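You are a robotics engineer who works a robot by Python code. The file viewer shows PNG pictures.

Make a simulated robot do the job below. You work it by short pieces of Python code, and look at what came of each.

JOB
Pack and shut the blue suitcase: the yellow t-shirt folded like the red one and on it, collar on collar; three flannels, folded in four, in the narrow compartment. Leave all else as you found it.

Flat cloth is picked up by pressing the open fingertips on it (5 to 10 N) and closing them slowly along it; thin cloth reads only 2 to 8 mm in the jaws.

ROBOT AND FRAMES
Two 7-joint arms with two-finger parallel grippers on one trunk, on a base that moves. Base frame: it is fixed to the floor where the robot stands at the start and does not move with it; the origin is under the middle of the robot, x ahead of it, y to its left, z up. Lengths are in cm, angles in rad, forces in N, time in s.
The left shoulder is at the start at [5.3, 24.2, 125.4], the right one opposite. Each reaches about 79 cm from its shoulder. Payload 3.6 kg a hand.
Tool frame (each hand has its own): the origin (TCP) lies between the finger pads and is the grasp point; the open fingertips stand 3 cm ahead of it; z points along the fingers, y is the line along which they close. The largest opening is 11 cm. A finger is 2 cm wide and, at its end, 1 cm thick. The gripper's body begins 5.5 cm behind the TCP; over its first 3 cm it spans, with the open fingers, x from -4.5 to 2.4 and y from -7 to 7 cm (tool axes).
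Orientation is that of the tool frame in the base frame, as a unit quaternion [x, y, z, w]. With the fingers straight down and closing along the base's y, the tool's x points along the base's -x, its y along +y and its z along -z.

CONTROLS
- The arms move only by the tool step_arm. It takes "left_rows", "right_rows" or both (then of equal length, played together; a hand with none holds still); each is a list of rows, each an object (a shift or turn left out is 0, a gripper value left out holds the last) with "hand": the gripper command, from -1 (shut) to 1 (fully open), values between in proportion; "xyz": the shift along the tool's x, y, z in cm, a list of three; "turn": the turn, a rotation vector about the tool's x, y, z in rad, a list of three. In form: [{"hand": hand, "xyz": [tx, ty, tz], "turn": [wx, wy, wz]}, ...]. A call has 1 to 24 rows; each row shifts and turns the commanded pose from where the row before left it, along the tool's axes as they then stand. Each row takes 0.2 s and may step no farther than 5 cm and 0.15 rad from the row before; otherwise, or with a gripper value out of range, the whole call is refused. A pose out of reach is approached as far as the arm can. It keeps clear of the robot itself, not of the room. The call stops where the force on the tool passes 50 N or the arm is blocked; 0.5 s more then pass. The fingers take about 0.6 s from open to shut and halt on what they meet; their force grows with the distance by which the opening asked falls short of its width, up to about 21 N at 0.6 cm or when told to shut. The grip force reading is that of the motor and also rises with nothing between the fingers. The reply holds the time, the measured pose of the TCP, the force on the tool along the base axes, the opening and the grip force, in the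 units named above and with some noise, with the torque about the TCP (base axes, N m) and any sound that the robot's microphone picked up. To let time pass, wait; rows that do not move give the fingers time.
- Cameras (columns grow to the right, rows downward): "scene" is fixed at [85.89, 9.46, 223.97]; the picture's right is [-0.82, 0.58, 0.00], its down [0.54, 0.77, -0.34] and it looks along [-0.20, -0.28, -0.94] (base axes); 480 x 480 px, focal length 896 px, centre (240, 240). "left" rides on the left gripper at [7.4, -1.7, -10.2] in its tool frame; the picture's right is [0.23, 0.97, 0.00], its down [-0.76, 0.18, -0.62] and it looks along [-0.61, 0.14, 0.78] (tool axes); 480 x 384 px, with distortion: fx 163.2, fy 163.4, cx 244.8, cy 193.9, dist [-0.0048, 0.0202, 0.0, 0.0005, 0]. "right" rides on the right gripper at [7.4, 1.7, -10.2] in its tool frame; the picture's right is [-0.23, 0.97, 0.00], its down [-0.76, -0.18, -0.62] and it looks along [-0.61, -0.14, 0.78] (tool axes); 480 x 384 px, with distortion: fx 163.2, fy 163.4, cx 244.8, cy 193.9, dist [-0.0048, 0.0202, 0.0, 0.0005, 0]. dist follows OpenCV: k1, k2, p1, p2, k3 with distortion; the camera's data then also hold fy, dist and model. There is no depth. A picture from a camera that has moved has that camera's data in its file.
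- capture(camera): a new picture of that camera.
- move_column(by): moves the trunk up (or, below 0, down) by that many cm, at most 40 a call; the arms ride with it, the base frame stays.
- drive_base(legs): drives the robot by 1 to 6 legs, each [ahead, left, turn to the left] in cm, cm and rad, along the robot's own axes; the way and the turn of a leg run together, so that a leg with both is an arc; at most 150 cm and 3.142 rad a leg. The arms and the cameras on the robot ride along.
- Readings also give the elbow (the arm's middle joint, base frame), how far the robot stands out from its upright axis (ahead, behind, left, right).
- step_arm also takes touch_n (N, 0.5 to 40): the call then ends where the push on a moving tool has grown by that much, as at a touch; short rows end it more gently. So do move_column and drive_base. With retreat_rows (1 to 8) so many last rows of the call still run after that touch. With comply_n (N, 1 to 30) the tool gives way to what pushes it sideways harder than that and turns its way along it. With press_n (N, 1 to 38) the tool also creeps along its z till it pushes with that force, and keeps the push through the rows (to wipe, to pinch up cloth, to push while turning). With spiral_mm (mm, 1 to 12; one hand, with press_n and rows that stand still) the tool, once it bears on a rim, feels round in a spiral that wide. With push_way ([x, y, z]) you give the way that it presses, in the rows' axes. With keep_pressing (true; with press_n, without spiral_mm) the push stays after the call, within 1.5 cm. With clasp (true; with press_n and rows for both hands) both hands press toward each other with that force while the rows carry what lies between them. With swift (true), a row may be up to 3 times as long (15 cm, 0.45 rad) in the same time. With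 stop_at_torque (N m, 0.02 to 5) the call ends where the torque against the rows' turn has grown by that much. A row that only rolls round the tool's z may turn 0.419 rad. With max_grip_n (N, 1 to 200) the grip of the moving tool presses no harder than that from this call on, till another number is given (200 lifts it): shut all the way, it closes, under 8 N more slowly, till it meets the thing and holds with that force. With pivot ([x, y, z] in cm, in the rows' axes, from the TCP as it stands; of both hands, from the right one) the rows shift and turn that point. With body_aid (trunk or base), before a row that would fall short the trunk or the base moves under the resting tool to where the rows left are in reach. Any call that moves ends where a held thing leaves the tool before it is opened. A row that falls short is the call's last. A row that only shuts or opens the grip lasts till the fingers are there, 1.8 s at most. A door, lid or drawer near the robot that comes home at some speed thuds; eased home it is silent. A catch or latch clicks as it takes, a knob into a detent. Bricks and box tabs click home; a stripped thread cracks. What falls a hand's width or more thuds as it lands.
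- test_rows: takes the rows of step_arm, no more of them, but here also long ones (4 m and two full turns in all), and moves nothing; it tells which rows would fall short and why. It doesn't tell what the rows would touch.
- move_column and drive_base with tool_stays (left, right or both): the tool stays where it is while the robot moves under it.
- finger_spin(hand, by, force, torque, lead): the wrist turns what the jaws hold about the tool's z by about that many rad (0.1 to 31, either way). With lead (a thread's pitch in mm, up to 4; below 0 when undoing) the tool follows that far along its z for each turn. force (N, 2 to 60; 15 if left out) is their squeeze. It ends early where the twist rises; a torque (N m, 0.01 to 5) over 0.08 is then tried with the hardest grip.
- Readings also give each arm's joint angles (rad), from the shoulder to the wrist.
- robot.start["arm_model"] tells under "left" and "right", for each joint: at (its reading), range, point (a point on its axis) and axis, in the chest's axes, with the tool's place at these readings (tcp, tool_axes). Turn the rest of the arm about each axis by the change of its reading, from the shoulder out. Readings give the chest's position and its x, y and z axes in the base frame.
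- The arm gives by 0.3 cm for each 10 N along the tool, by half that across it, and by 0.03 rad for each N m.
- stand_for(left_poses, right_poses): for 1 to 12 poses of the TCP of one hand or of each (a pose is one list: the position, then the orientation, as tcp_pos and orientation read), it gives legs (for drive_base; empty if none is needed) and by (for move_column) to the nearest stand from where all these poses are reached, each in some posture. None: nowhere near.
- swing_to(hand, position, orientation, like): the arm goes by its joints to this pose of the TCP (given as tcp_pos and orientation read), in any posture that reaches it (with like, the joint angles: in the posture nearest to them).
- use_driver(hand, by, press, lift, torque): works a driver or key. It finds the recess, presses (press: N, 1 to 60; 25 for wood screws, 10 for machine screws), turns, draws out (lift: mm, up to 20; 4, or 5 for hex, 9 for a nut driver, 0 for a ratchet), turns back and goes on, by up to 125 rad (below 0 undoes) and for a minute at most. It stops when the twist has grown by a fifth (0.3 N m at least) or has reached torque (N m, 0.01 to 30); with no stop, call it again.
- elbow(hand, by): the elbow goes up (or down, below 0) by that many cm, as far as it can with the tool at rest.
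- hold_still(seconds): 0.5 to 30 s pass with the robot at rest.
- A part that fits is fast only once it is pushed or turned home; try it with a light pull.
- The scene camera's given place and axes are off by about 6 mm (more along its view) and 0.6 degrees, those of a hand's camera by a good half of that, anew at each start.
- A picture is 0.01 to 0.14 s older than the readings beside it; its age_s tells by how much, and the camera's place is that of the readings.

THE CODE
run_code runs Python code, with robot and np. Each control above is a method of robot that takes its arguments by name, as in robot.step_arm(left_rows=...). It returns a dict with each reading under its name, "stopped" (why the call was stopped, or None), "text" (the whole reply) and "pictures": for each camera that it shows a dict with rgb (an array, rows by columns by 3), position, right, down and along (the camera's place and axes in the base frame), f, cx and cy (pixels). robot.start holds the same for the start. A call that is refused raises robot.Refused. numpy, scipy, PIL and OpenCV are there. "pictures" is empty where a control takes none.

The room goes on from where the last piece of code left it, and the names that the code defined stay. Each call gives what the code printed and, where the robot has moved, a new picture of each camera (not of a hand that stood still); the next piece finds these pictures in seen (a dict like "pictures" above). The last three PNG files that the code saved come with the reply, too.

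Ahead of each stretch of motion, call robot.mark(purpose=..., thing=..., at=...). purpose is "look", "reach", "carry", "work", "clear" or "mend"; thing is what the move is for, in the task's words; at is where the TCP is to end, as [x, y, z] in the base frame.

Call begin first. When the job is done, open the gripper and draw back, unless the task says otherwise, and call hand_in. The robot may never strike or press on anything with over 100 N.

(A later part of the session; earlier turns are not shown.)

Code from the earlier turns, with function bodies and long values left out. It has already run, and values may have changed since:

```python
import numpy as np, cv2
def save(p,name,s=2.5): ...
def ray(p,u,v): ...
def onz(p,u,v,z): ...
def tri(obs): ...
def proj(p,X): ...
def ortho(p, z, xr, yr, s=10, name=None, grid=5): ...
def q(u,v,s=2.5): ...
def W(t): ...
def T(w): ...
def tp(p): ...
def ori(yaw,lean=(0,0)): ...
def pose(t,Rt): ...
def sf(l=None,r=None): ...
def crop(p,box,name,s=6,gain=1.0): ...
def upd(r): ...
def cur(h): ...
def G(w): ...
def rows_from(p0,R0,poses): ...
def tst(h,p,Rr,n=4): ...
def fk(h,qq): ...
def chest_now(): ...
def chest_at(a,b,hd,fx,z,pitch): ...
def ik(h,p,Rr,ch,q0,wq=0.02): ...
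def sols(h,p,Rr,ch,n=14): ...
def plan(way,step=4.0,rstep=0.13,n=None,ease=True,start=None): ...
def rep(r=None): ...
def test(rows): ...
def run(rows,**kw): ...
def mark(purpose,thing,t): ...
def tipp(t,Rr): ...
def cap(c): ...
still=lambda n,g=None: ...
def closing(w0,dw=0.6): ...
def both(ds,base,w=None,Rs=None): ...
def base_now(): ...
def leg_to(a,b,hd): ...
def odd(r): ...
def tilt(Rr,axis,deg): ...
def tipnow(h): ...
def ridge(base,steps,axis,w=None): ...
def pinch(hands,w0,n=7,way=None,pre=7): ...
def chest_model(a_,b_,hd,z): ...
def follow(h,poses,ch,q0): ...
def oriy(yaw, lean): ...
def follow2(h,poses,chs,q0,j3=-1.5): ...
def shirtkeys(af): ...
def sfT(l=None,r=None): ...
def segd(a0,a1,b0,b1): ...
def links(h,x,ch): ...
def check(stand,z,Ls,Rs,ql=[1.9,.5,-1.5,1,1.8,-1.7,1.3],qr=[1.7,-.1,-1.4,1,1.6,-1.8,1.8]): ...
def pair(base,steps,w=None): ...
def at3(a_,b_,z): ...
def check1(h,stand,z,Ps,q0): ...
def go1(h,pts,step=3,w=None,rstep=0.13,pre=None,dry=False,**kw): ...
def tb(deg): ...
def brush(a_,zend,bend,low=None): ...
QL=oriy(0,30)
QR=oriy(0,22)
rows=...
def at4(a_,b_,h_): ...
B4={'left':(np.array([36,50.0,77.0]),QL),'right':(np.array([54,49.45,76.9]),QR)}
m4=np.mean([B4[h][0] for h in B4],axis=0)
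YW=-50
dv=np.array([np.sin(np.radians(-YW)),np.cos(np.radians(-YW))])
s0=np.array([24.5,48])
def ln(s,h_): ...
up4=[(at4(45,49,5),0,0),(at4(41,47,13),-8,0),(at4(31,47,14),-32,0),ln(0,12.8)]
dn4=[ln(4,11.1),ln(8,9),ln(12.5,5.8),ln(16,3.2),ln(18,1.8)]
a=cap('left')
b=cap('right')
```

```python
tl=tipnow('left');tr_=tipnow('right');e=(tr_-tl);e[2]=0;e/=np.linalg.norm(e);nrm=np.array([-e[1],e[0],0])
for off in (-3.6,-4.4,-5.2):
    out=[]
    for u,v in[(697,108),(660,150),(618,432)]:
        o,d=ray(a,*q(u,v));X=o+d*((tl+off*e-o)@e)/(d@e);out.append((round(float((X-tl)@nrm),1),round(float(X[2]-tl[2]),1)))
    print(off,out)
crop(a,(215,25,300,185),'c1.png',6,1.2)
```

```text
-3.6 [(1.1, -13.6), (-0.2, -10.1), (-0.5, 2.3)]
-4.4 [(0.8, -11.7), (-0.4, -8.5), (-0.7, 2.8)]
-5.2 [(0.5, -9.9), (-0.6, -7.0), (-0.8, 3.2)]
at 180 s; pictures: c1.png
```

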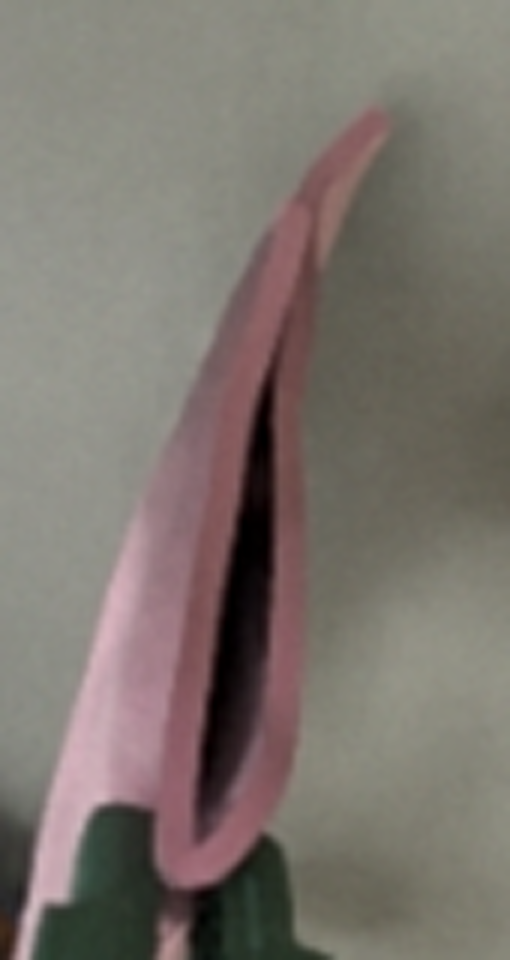

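```python
dn4=[ln(-1,13.9),ln(3.5,12.3),ln(8,10.4),ln(12.5,7),ln(16.5,3.6),ln(19,1.8)]
rows=plan(pair(B4,dn4,w=0),step=1.6,rstep=0.08)
if test(rows):
    r=run(rows)
    mark('clear','pink flannel',(34,72,97))
    w=pair(B4,[ln(19.5,6)],w=4.5)
    GP2=oriy(-5,25)
    w['left'].append((tipp((31,74,95),oriy(-60,15)),oriy(-60,15),4.5));w['right'].append((tipp((39,52,92),GP2),GP2,6.5))
    rows=plan(w,step=3)
    for k in rows: rows[k]=still(2,G(3.6))+rows[k]
    if test(rows): r=run(rows)
a=cap('left');b=cap('right')
ortho(a,77.3,(15,60),(35,80),18,'oL.png',5);ortho(b,77.3,(15,60),(35,80),18,'oR.png',5)
```

```text
test 26 rows: every row is in reach
["left joints allow a turn about the tool's z of: [4.014, -2.618]", "right joints allow a turn about the tool's z of: [0.524, -6.283]"]
["left joints allow a turn about the tool's z of: [3.316, -3.142]", "right joints allow a turn about the tool's z of: [0.698, -5.411]"]
left: p[32.6 68.4 80.9] tip[33.6 67.2 78.3] z[ 0.32 -0.39 -0.86] yaw-50 w0.65 g14.2 F[ 2.  -3.  -1.3] el[  5.  95. 103.] q[ 1.96  0.87 -1.8   1.86  1.85 -1.    0.23]
right: p[43.9 54.  81.1] tip[44.6 53.2 78.3] z[ 0.24 -0.29 -0.93] yaw-50 w0.7 g13.8 F[-1.7  3.   0.2] el[ 20.  38. 103.] q[ 1.98 -0.3  -2.03  0.55  2.21 -1.8   2.42]
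base[-23.4  44.4] hd8.4 chest[-12.   45.9 102.6] pitch0.333 travel[-13.8, 62.5] t187.5 stopped:None
test 11 rows: every row is in reach
["left joints allow a turn about the tool's z of: [4.014, -3.316]", "right joints allow a turn about the tool's z of: [1.396, -5.585]"]
left: p[30.6 74.7 97.9] tip[31. 74. 95.] z[ 0.14 -0.22 -0.97] yaw-60 w4.54 g0.1 F[ 0.1 -0.6 -1. ] el[  4.  94. 112.] q[ 2.38  0.84 -1.78  1.66  2.52 -1.74  0.15]
right: p[37.8 52.2 94.6] tip[39.1 52.1 91.9] z[ 0.42 -0.04 -0.9 ] yaw-5 w6.53 g0.1 F[0.4 0.7 0.2] el[ 22.  25. 114.] q[ 2.32  0.13 -1.8   1.46  2.09 -1.73  2.07]
base[-23.3  44.4] hd8.4 chest[-11.9  45.9 102.5] pitch0.335 travel[-13.8, 62.5] t191.1 stopped:None
at 191 s; pictures: scene, right, left, oL.png, oR.png
```

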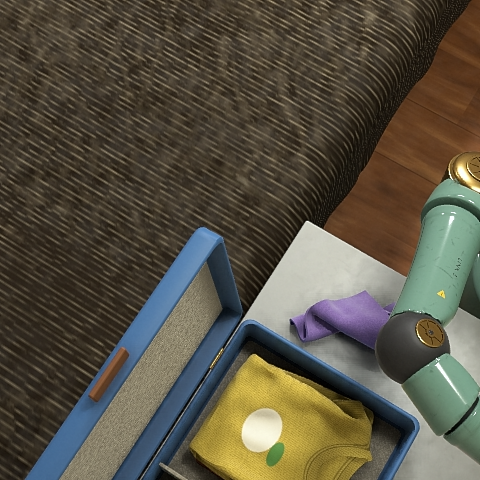

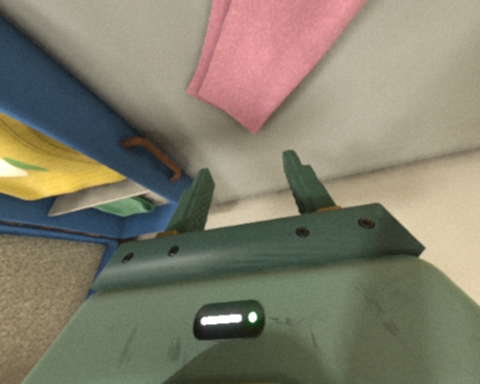

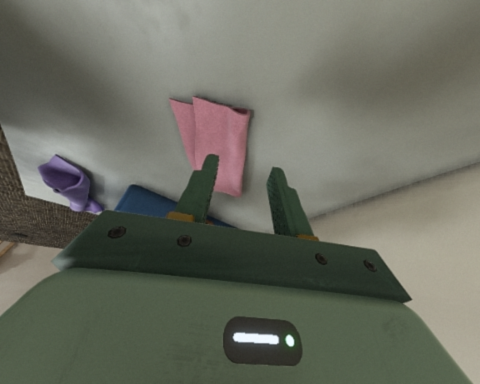

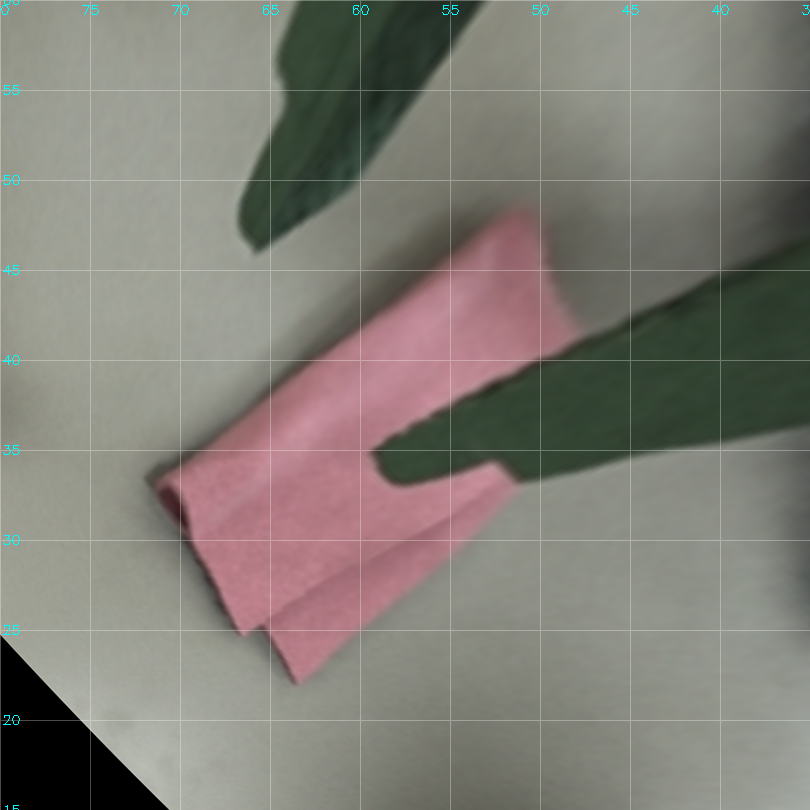

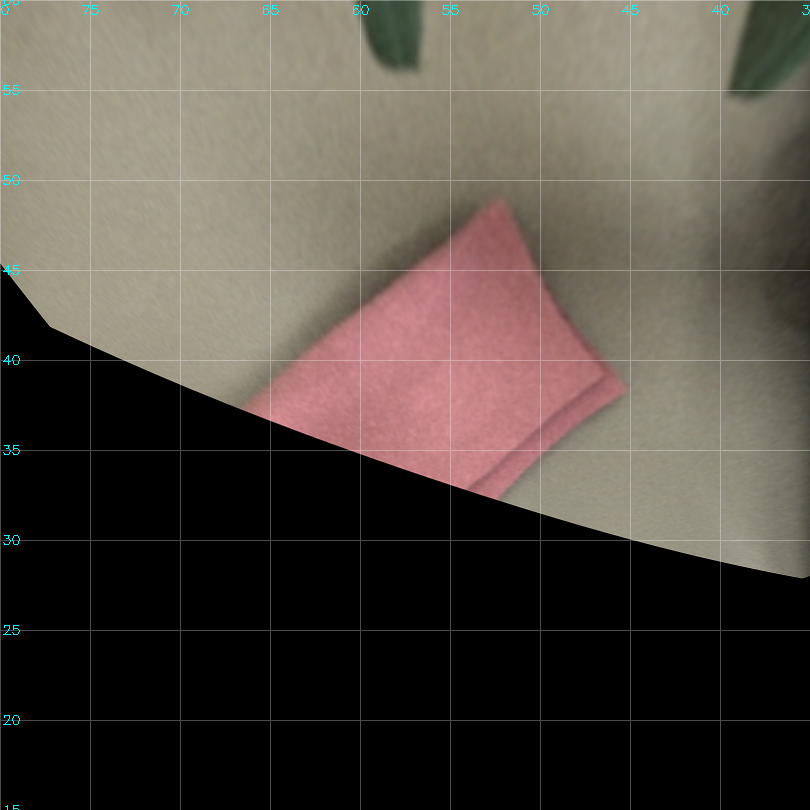

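```python
def avg(c,n=6):
    p=cap(c);ims=[p['rgb'].astype(float)]+[cap(c)['rgb'].astype(float) for _ in range(n-1)]
    p=dict(p);p['rgb']=np.mean(ims,axis=0).round().astype(np.uint8);return p
a=avg('left');b=avg('right')
crop(a,(155,80,275,210),'c1.png',8,1.2);crop(b,(170,0,380,150),'c2.png',5,1.0)
print(a['position'],b['position'])
```

```text
[ 24.16791003  82.24057773 105.7       ] [ 26.97066062  54.97393897 100.63      ]
at 191 s; pictures: c1.png, c2.png
```

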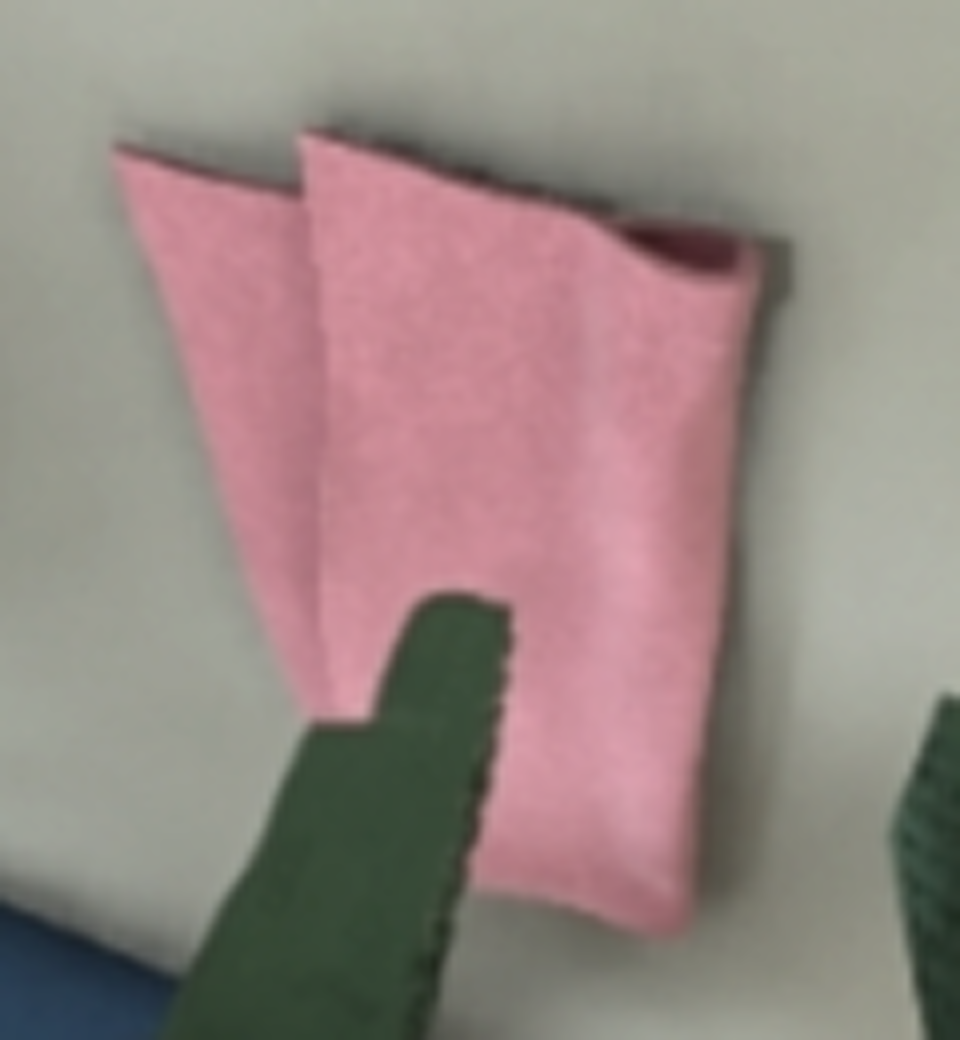

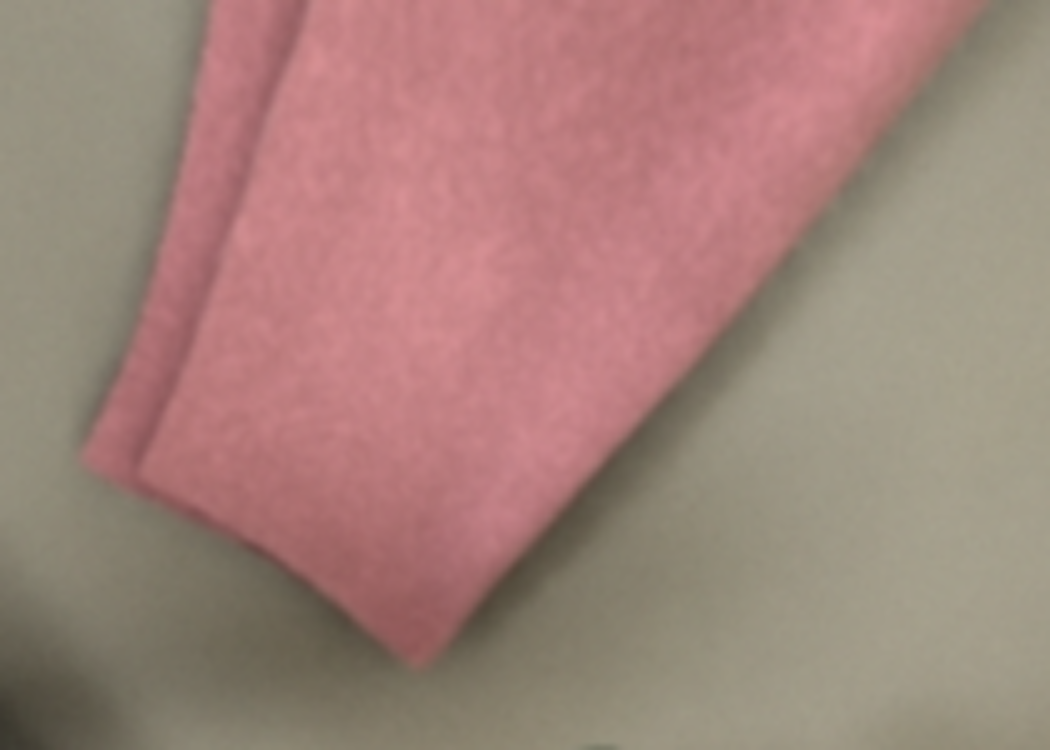

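```python
mark('mend','pink flannel',(34.1,67.5,80))
FL=oriy(-53,10)
rows=plan({'left':[(tipp((33.5,68.2,84),FL),FL,4.6)],'right':[(tipp((37,44,93),oriy(15,25)),oriy(15,25),6.5)]},step=3)
if test(rows): r=run(rows)
a=avg('left');ortho(a,77.3,(17,47),(55,80),32,'oL.png',5);save(a,'l.png',2.5)
```

```text
test 5 rows: every row is in reach
["left joints allow a turn about the tool's z of: [4.014, -3.142]", "right joints allow a turn about the tool's z of: [1.745, -5.236]"]
left: p[33.1 68.6 86.9] tip[33.4 68.2 83.9] z[ 0.09 -0.14 -0.99] yaw-53 w4.54 g0.1 F[ 0.5 -0.3 -0.6] el[ 10.  90. 109.] q[ 2.19  0.64 -1.87  1.64  2.26 -1.51  0.31]
right: p[35.7 43.7 95.7] tip[37.  44.  92.9] z[ 0.41  0.11 -0.91] yaw15 w6.53 g0.1 F[ 0.4  0.8 -0.2] el[ 21.  13. 112.] q[ 2.29  0.51 -1.69  1.83  2.   -1.67  1.73]
base[-23.3  44.4] hd8.4 chest[-12.   45.9 102.7] pitch0.332 travel[-13.8, 62.5] t192.6 stopped:None
at 193 s; pictures: scene, right, left, oL.png, l.png
```

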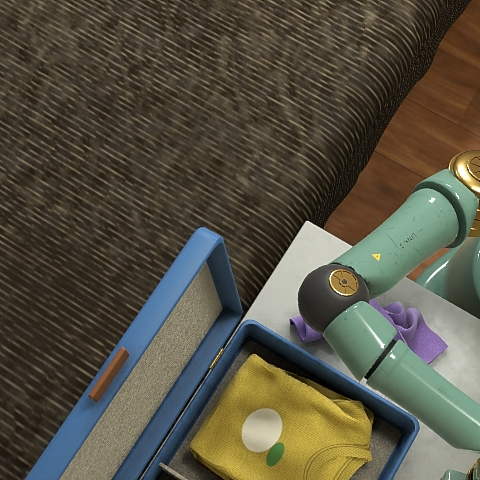

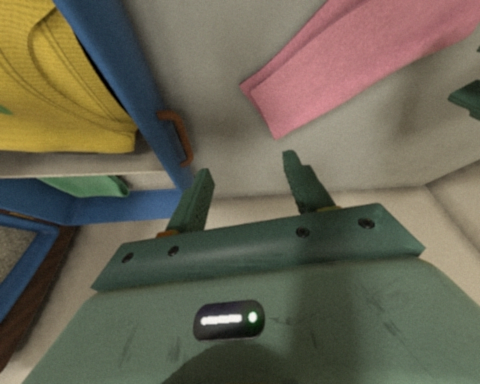

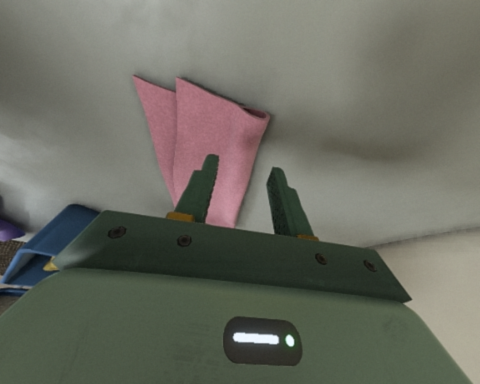

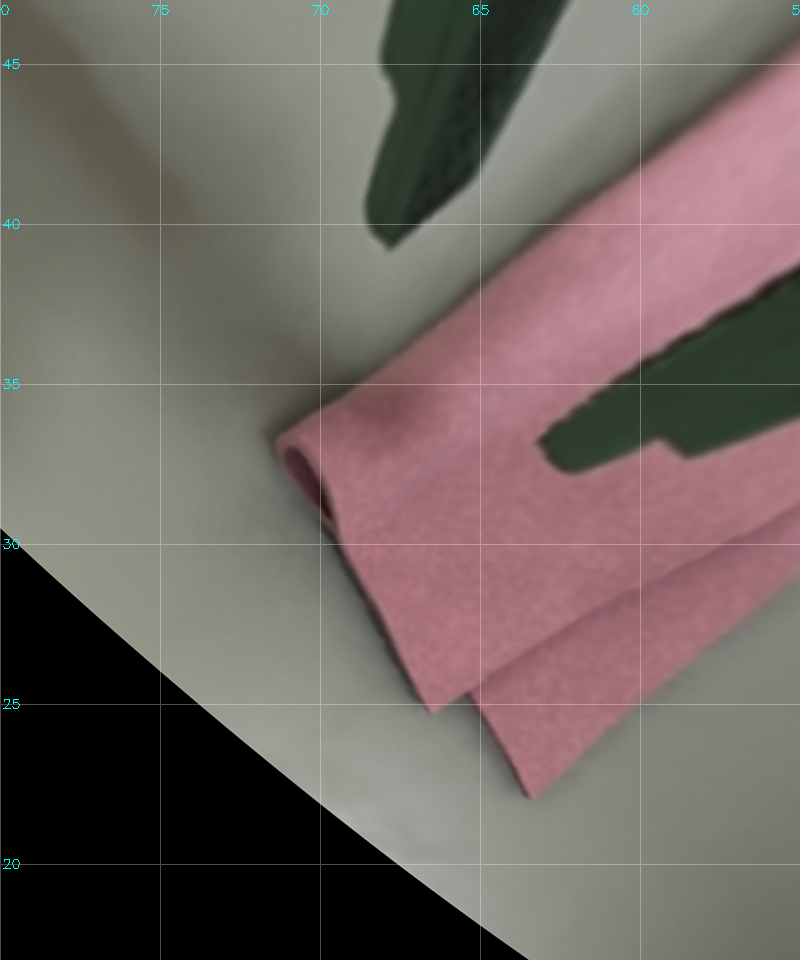

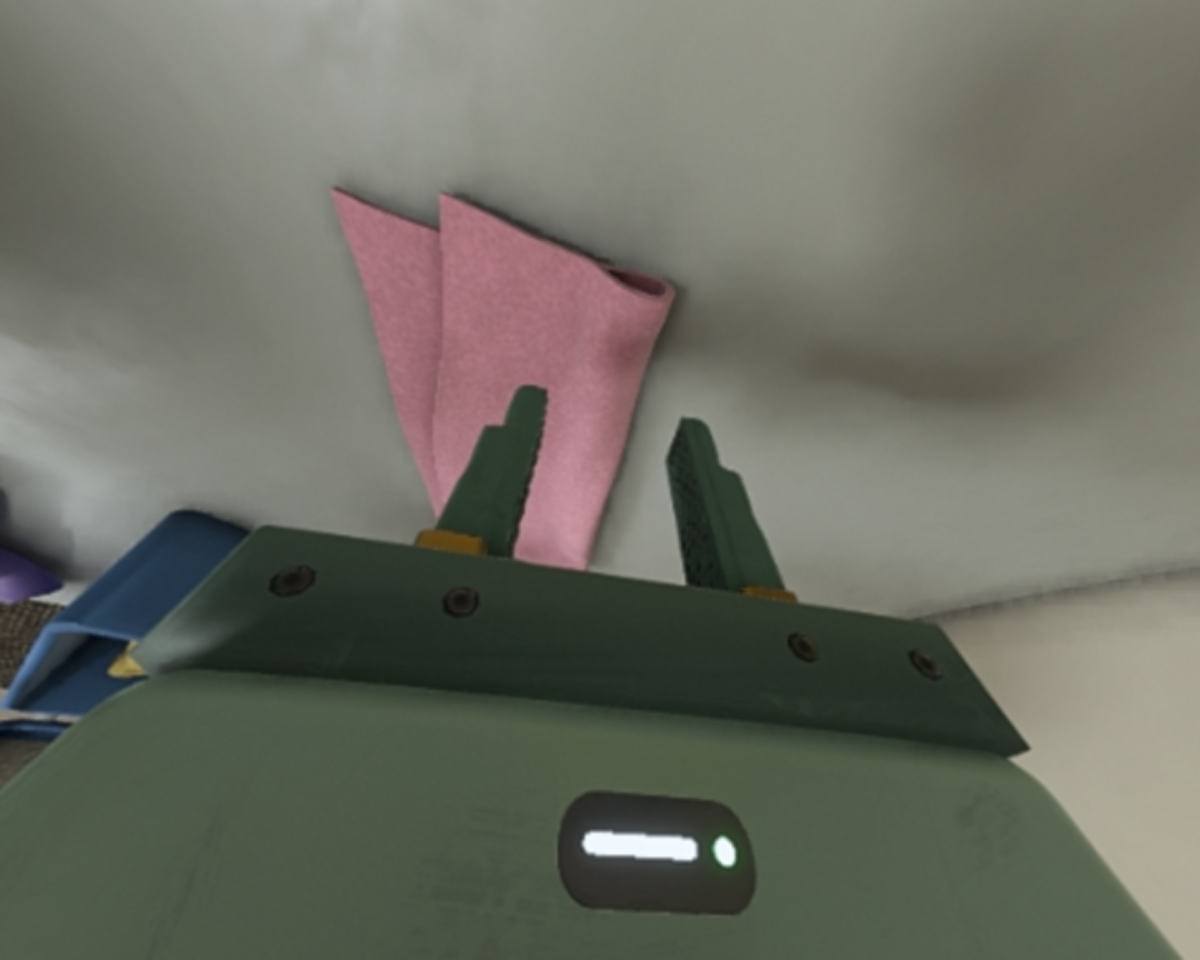

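```python
r=go1('left',[((34.0,66.95,79.5),FL),((34.0,66.95,77.2),FL)],w=4.6,step=2)
r=run({'left_rows':closing(4.6)})
a=avg('left',3);ortho(a,77.3,(17,47),(55,80),32,'oL.png',5);save(a,'l.png',2.5)
```

```text
test 4 rows: every row is in reach
["left joints allow a turn about the tool's z of: [3.491, -3.142]"]
left: p[33.6 67.4 80.3] tip[33.9 66.9 77.3] z[ 0.11 -0.14 -0.98] yaw-53 w4.54 g0.0 F[ 0.  -0.2 -0.6] el[ 11.  89. 106.] q[ 2.08  0.61 -1.91  1.64  2.09 -1.35  0.31]
right: p[35.7 43.6 95.7] tip[36.9 43.9 93. ] z[ 0.41  0.11 -0.91] yaw15 w6.53 g0.1 F[ 0.1  0.5 -0.1] el[ 21.  13. 112.] q[ 2.3   0.51 -1.69  1.83  2.01 -1.67  1.73]
base[-23.3  44.4] hd8.4 chest[-12.   45.9 102.5] pitch0.334 travel[-13.8, 62.5] t193.8 stopped:None
["left joints allow a turn about the tool's z of: [3.491, -3.142]"]
left: p[33.7 67.3 80.3] tip[34.  66.9 77.3] z[ 0.11 -0.14 -0.98] yaw-53 w0.48 g20.7 F[ 0.5 -0.4 -0.3] el[ 11.  89. 106.] q[ 2.08  0.6  -1.91  1.64  2.1  -1.36  0.31]
right: p[35.7 43.6 95.7] tip[37.  43.9 92.9] z[ 0.41  0.11 -0.91] yaw15 w6.53 g0.1 F[ 0.3  0.6 -0.2] el[ 21.  13. 112.] q[ 2.3   0.51 -1.69  1.83  2.01 -1.67  1.73]
base[-23.3  44.4] hd8.4 chest[-11.9  45.9 102.5] pitch0.335 travel[-13.8, 62.5] t201.7 stopped:None
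at 202 s; pictures: scene, left, oL.png, l.png
```

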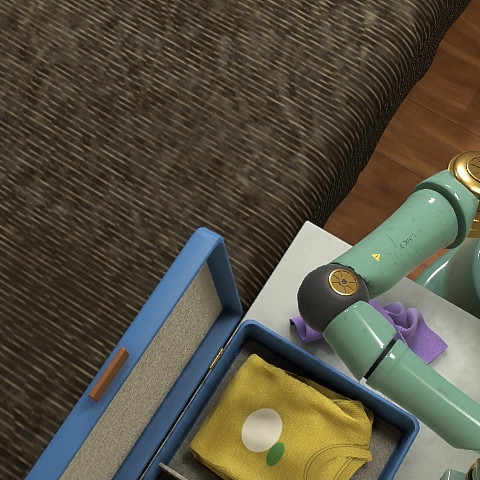

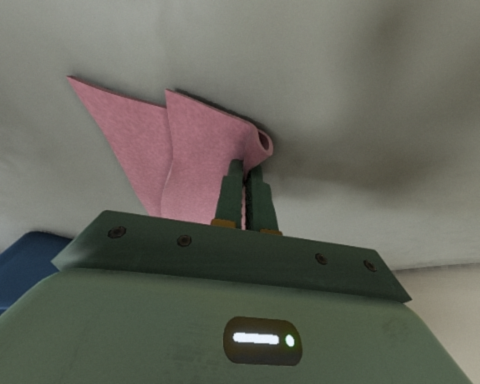

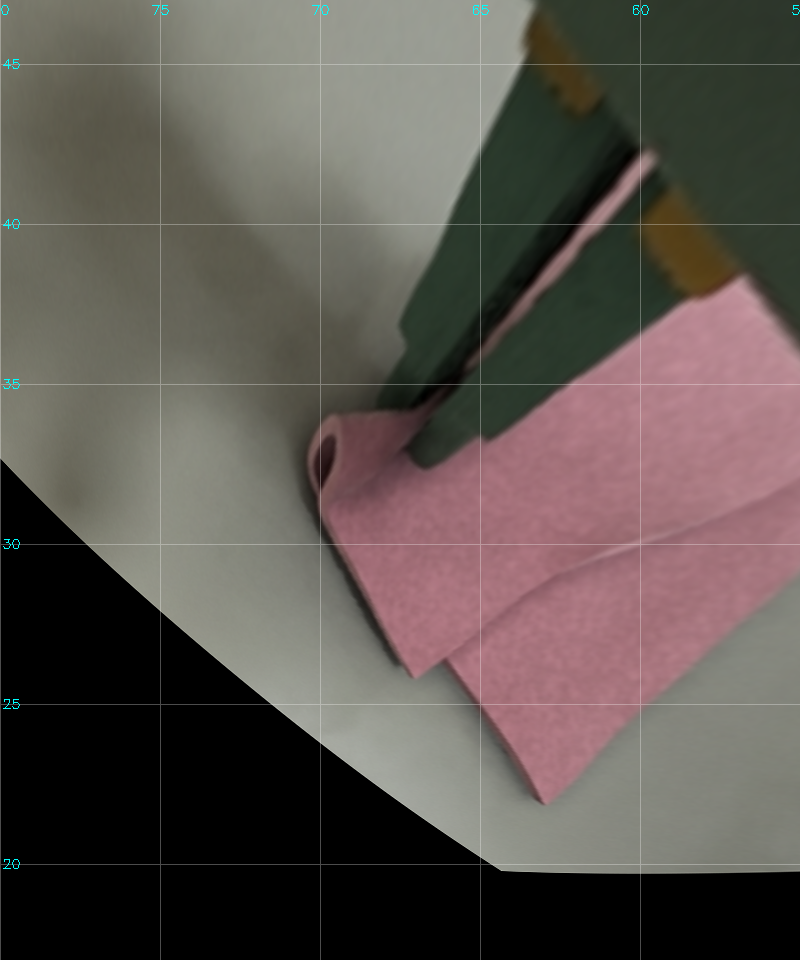

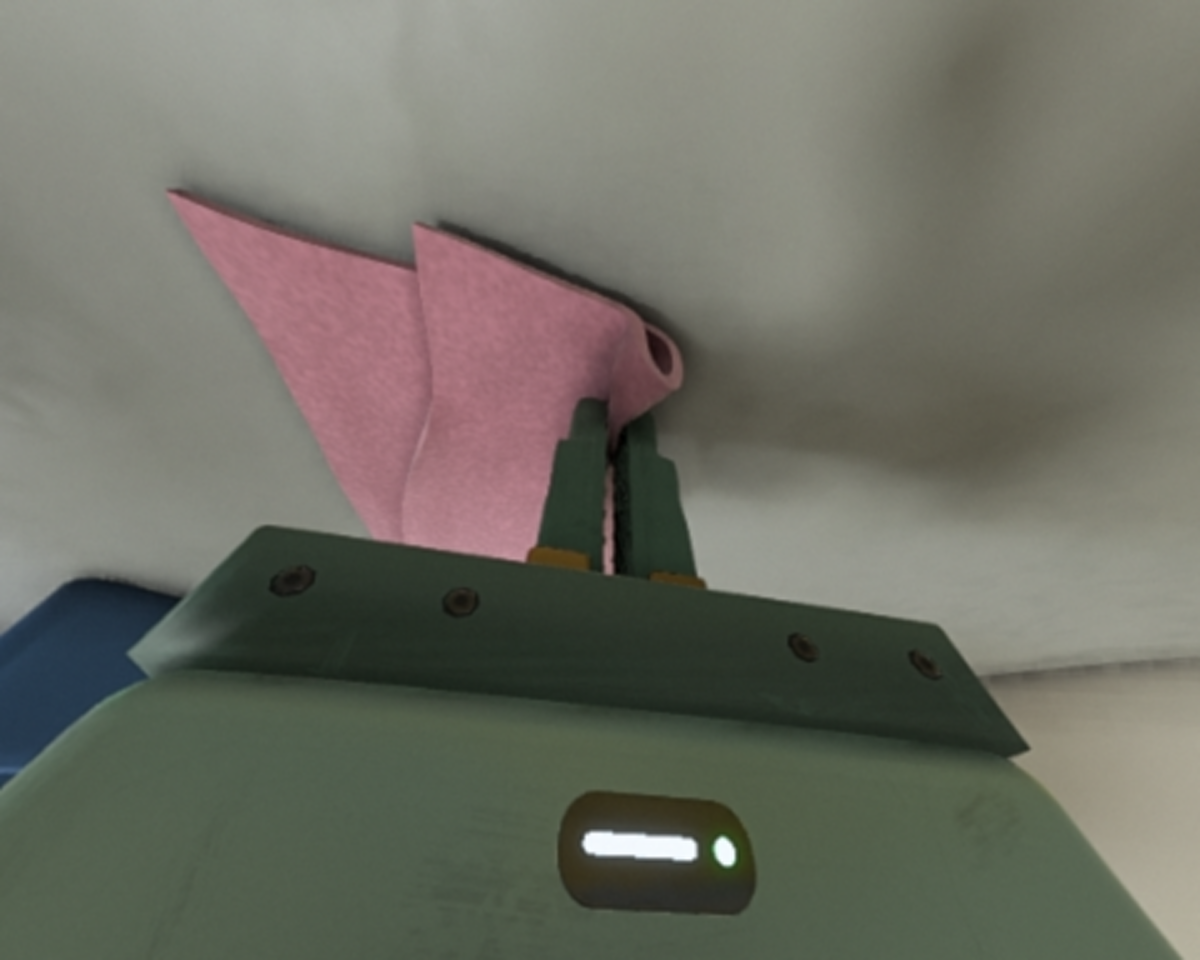

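```python
n5=np.array([0.796,0.605,0]);p5=np.array([34.0,66.95,76.6])
def s5(s,h_): return (p5-s*n5+[0,0,h_],FL)
r=go1('left',[s5(1.5,2.2),s5(3.5,3.2),s5(5.2,3.0)],w=0,step=0.8)
a=avg('left',3);ortho(a,77.3,(15,45),(53,78),32,'oL.png',5);save(a,'l.png',2.5)
```

```text
test 9 rows: every row is in reach
["left joints allow a turn about the tool's z of: [4.189, -2.967]"]
left: p[29.6 64.2 82.5] tip[29.9 63.8 79.5] z[ 0.11 -0.14 -0.98] yaw-53 w0.48 g20.9 F[ 0.5 -0.3 -0.7] el[ 10.  89. 108.] q[ 2.16  0.61 -1.92  1.83  2.09 -1.36  0.5 ]
right: p[35.7 43.6 95.7] tip[37.  43.9 92.9] z[ 0.41  0.11 -0.91] yaw15 w6.53 g0.2 F[ 0.3  0.6 -0.3] el[ 21.  13. 112.] q[ 2.3   0.51 -1.69  1.83  2.01 -1.67  1.73]
base[-23.3  44.4] hd8.4 chest[-11.9  45.9 102.5] pitch0.335 travel[-13.8, 62.5] t204.0 stopped:None
at 204 s; pictures: scene, left, oL.png, l.png
```

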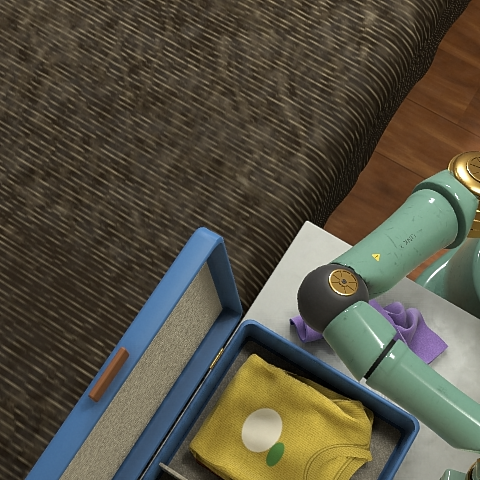

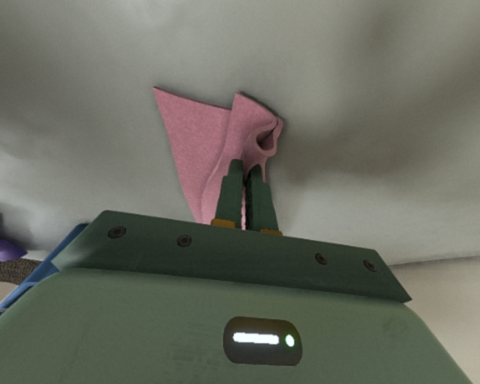

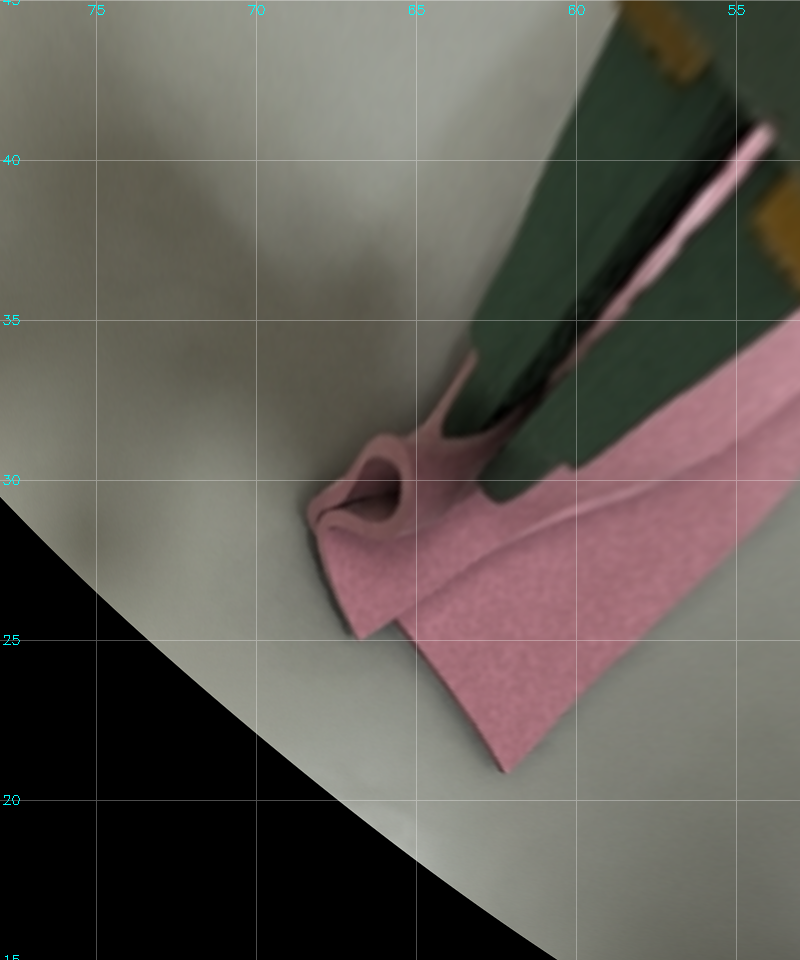

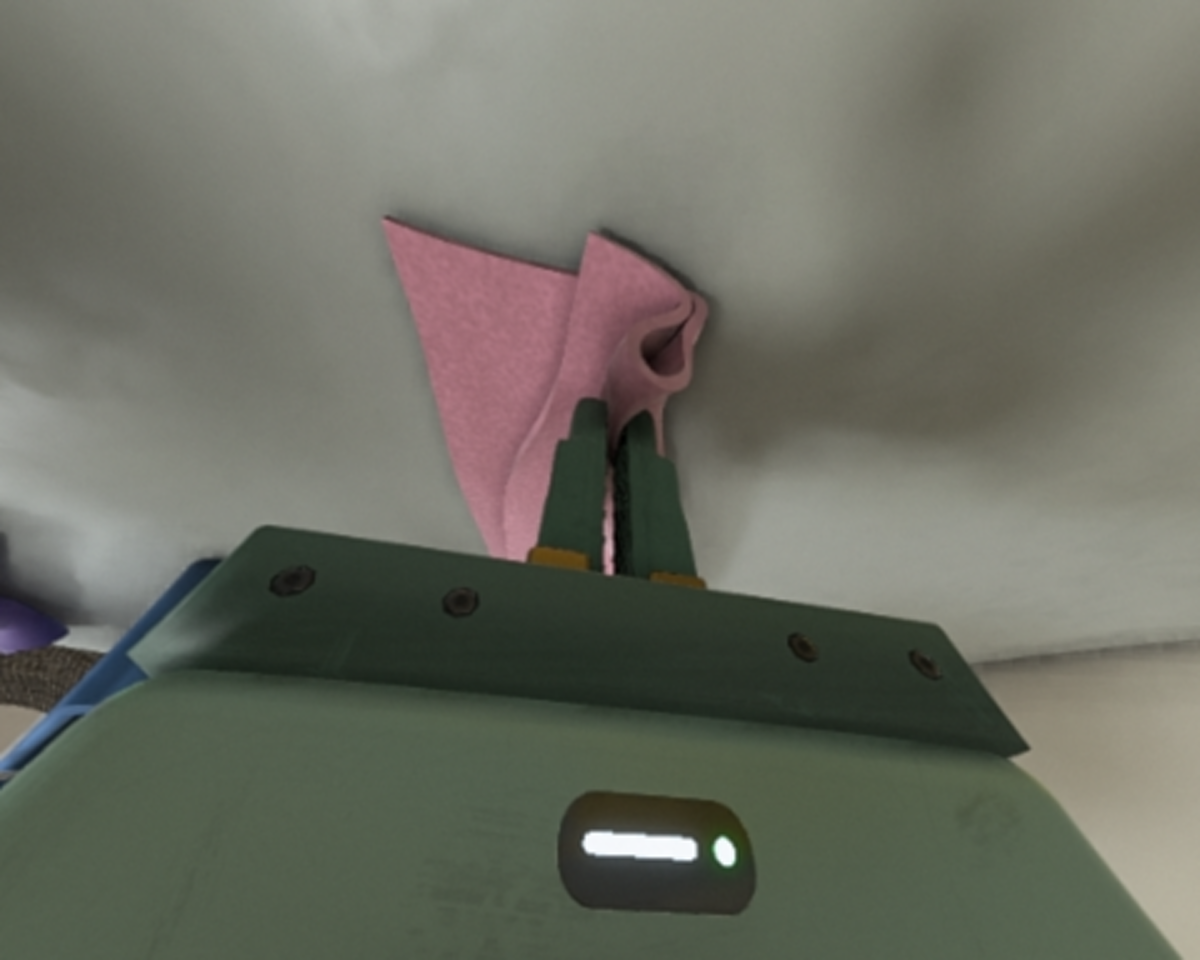

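```python
r=go1('left',[s5(7.5,6.3),s5(10.5,8.2),s5(12.7,8.3)],w=0,step=1.0)
a=avg('left',3);ortho(a,77.0,(12,42),(50,75),32,'oL.png',5);save(a,'l.png',2.5);b=avg('right',2);save(b,'r.png',2)
```

```text
test 12 rows: every row is in reach
["left joints allow a turn about the tool's z of: [4.538, -2.967]"]
left: p[23.5 59.7 87.8] tip[23.9 59.3 84.9] z[ 0.1  -0.14 -0.99] yaw-53 w0.48 g20.8 F[ 0.1 -0.1 -0.9] el[ 10.  88. 113.] q[ 2.34  0.57 -1.9   2.05  2.19 -1.38  0.72]
right: p[35.7 43.6 95.7] tip[37.  43.9 93. ] z[ 0.41  0.11 -0.91] yaw15 w6.53 g0.1 F[ 0.3  0.7 -0.1] el[ 21.  13. 112.] q[ 2.3   0.51 -1.69  1.83  2.01 -1.67  1.73]
base[-23.3  44.4] hd8.4 chest[-11.9  45.9 102.5] pitch0.335 travel[-13.8, 62.5] t207.0 stopped:None
at 207 s; pictures: scene, left, oL.png, l.png, r.png
```

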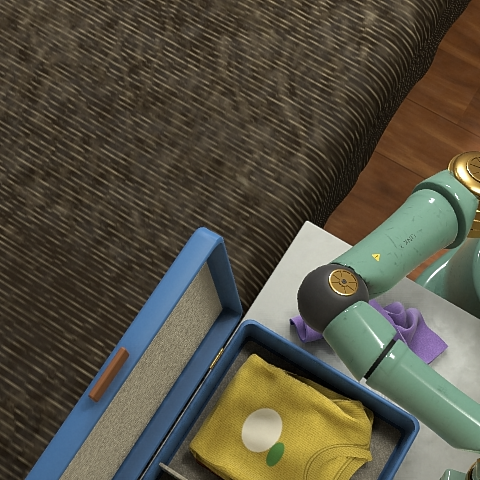

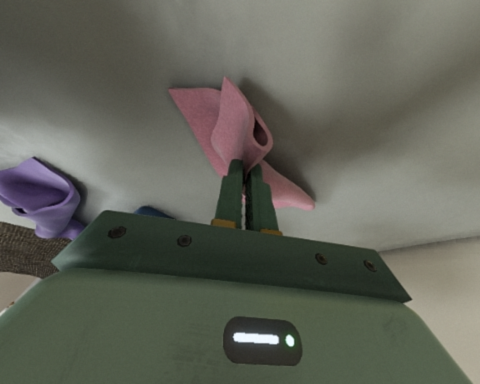

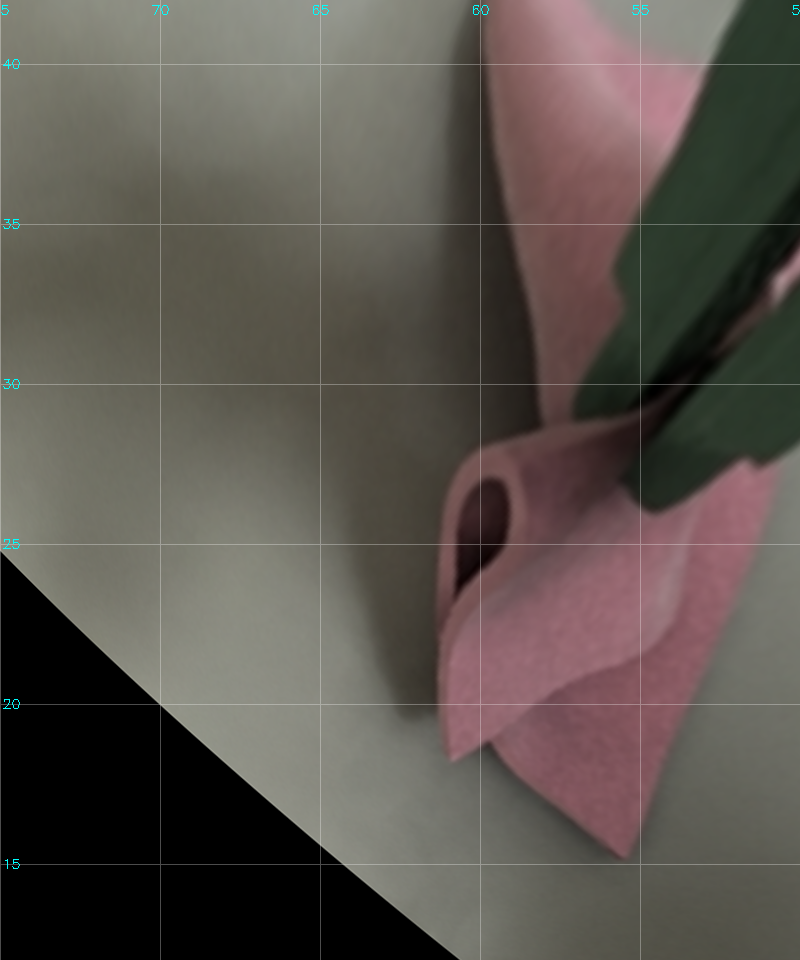

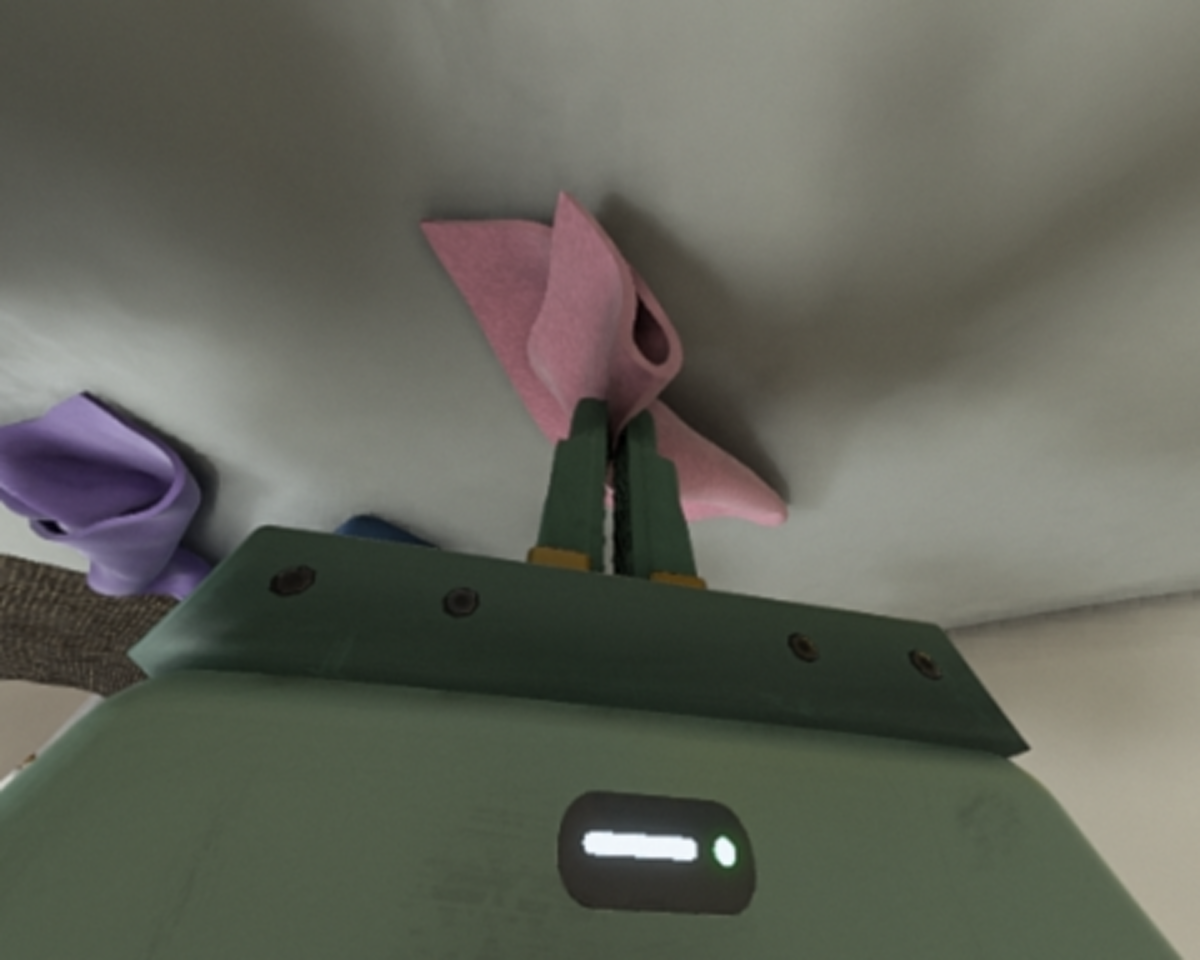

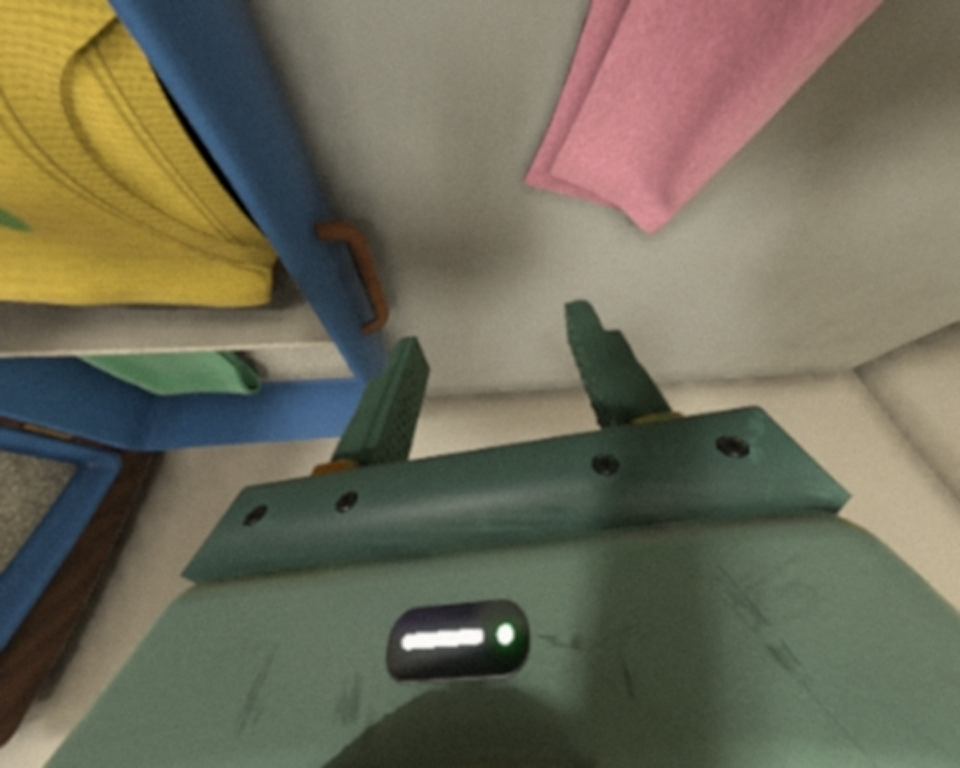

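```python
print([onz(b,*q(u,v,2),z).round(1) for u,v,z in[(528,182,76.8),(553,177,77.3),(652,232,77.8),(880,0,77.8),(592,0,76.8)]])
ortho(b,77.3,(20,60),(35,75),20,'oR.png',5)
```

```text
[array([39.4, 48.6, 76.8]), array([38.8, 50.3, 77.3]), array([43.2, 60.1, 77.8]), array([30.8, 65.1, 77.8]), array([30.6, 50.5, 76.8])]
at 207 s; pictures: oR.png
```

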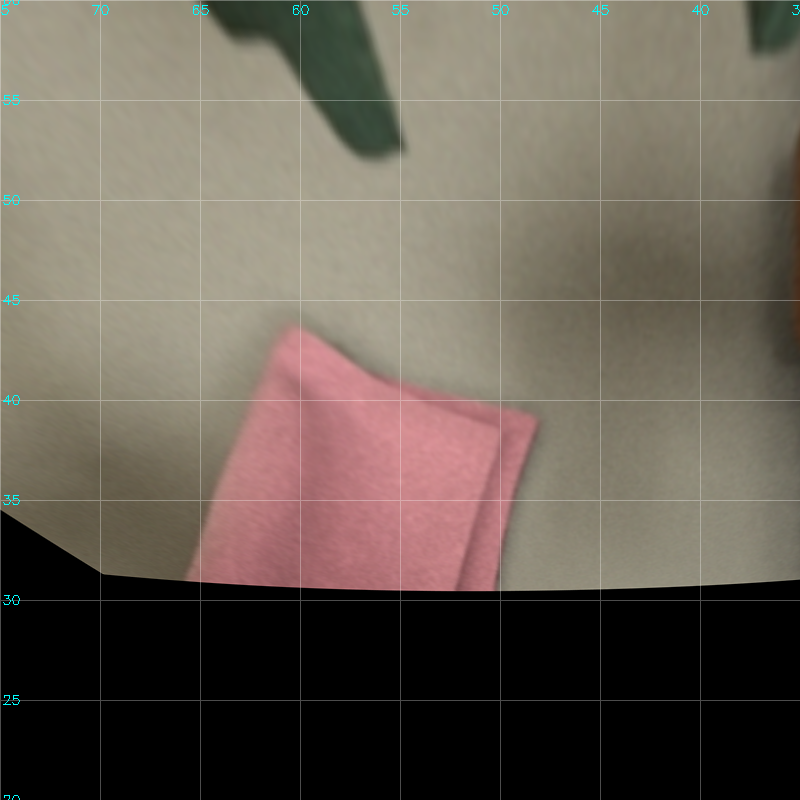

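```python
F2=oriy(-17,8)
r=go1('left',[((23.4,63,82.2),oriy(-35,10)),((23,66.5,78.8),F2),((23,67.3,77.9),F2)],w=0,step=1.2,rstep=0.08)
r=go1('left',[((23,67.6,81.5),F2),((21,60,86),F2)],w=6,step=2.5,pre=still(2,G(3)))
a=avg('left',3);ortho(a,77.1,(8,45),(45,75),28,'oL.png',5);save(a,'l.png',2.5)
```

```text
test 11 rows: every row is in reach
["left joints allow a turn about the tool's z of: [4.538, -1.92]"]
left: p[22.5 67.4 80.9] tip[23.  67.3 77.9] z[ 0.14 -0.04 -0.99] yaw-17 w0.48 g20.8 F[ 0.2 -0.5 -0.5] el[  7.  92. 111.] q[ 2.32  0.72 -2.13  2.15  1.92 -1.28  1.3 ]
right: p[35.7 43.6 95.7] tip[36.9 43.9 93. ] z[ 0.41  0.11 -0.91] yaw15 w6.53 g0.1 F[0.3 1.  0. ] el[ 21.  13. 112.] q[ 2.3   0.51 -1.69  1.83  2.01 -1.67  1.73]
base[-23.3  44.4] hd8.4 chest[-11.9  45.9 102.5] pitch0.335 travel[-13.8, 62.5] t209.8 stopped:None
test 8 rows: every row is in reach
["left joints allow a turn about the tool's z of: [5.236, -2.094]"]
left: p[20.7 60.1 88.9] tip[21.1 60.  86. ] z[ 0.14 -0.04 -0.99] yaw-17 w5.98 g0.0 F[-0.2 -0.4 -0.7] el[  8.  87. 117.] q[ 2.51  0.52 -2.01  2.16  2.21 -1.34  1.44]
right: p[35.7 43.6 95.7] tip[36.9 44.  93. ] z[ 0.41  0.11 -0.91] yaw15 w6.53 g0.0 F[0.4 1.1 0. ] el[ 21.  13. 112.] q[ 2.3   0.51 -1.69  1.83  2.01 -1.67  1.73]
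base[-23.3  44.4] hd8.4 chest[-11.9  45.9 102.5] pitch0.335 travel[-13.8, 62.5] t212.1 stopped:None
at 212 s; pictures: scene, left, oL.png, l.png
```

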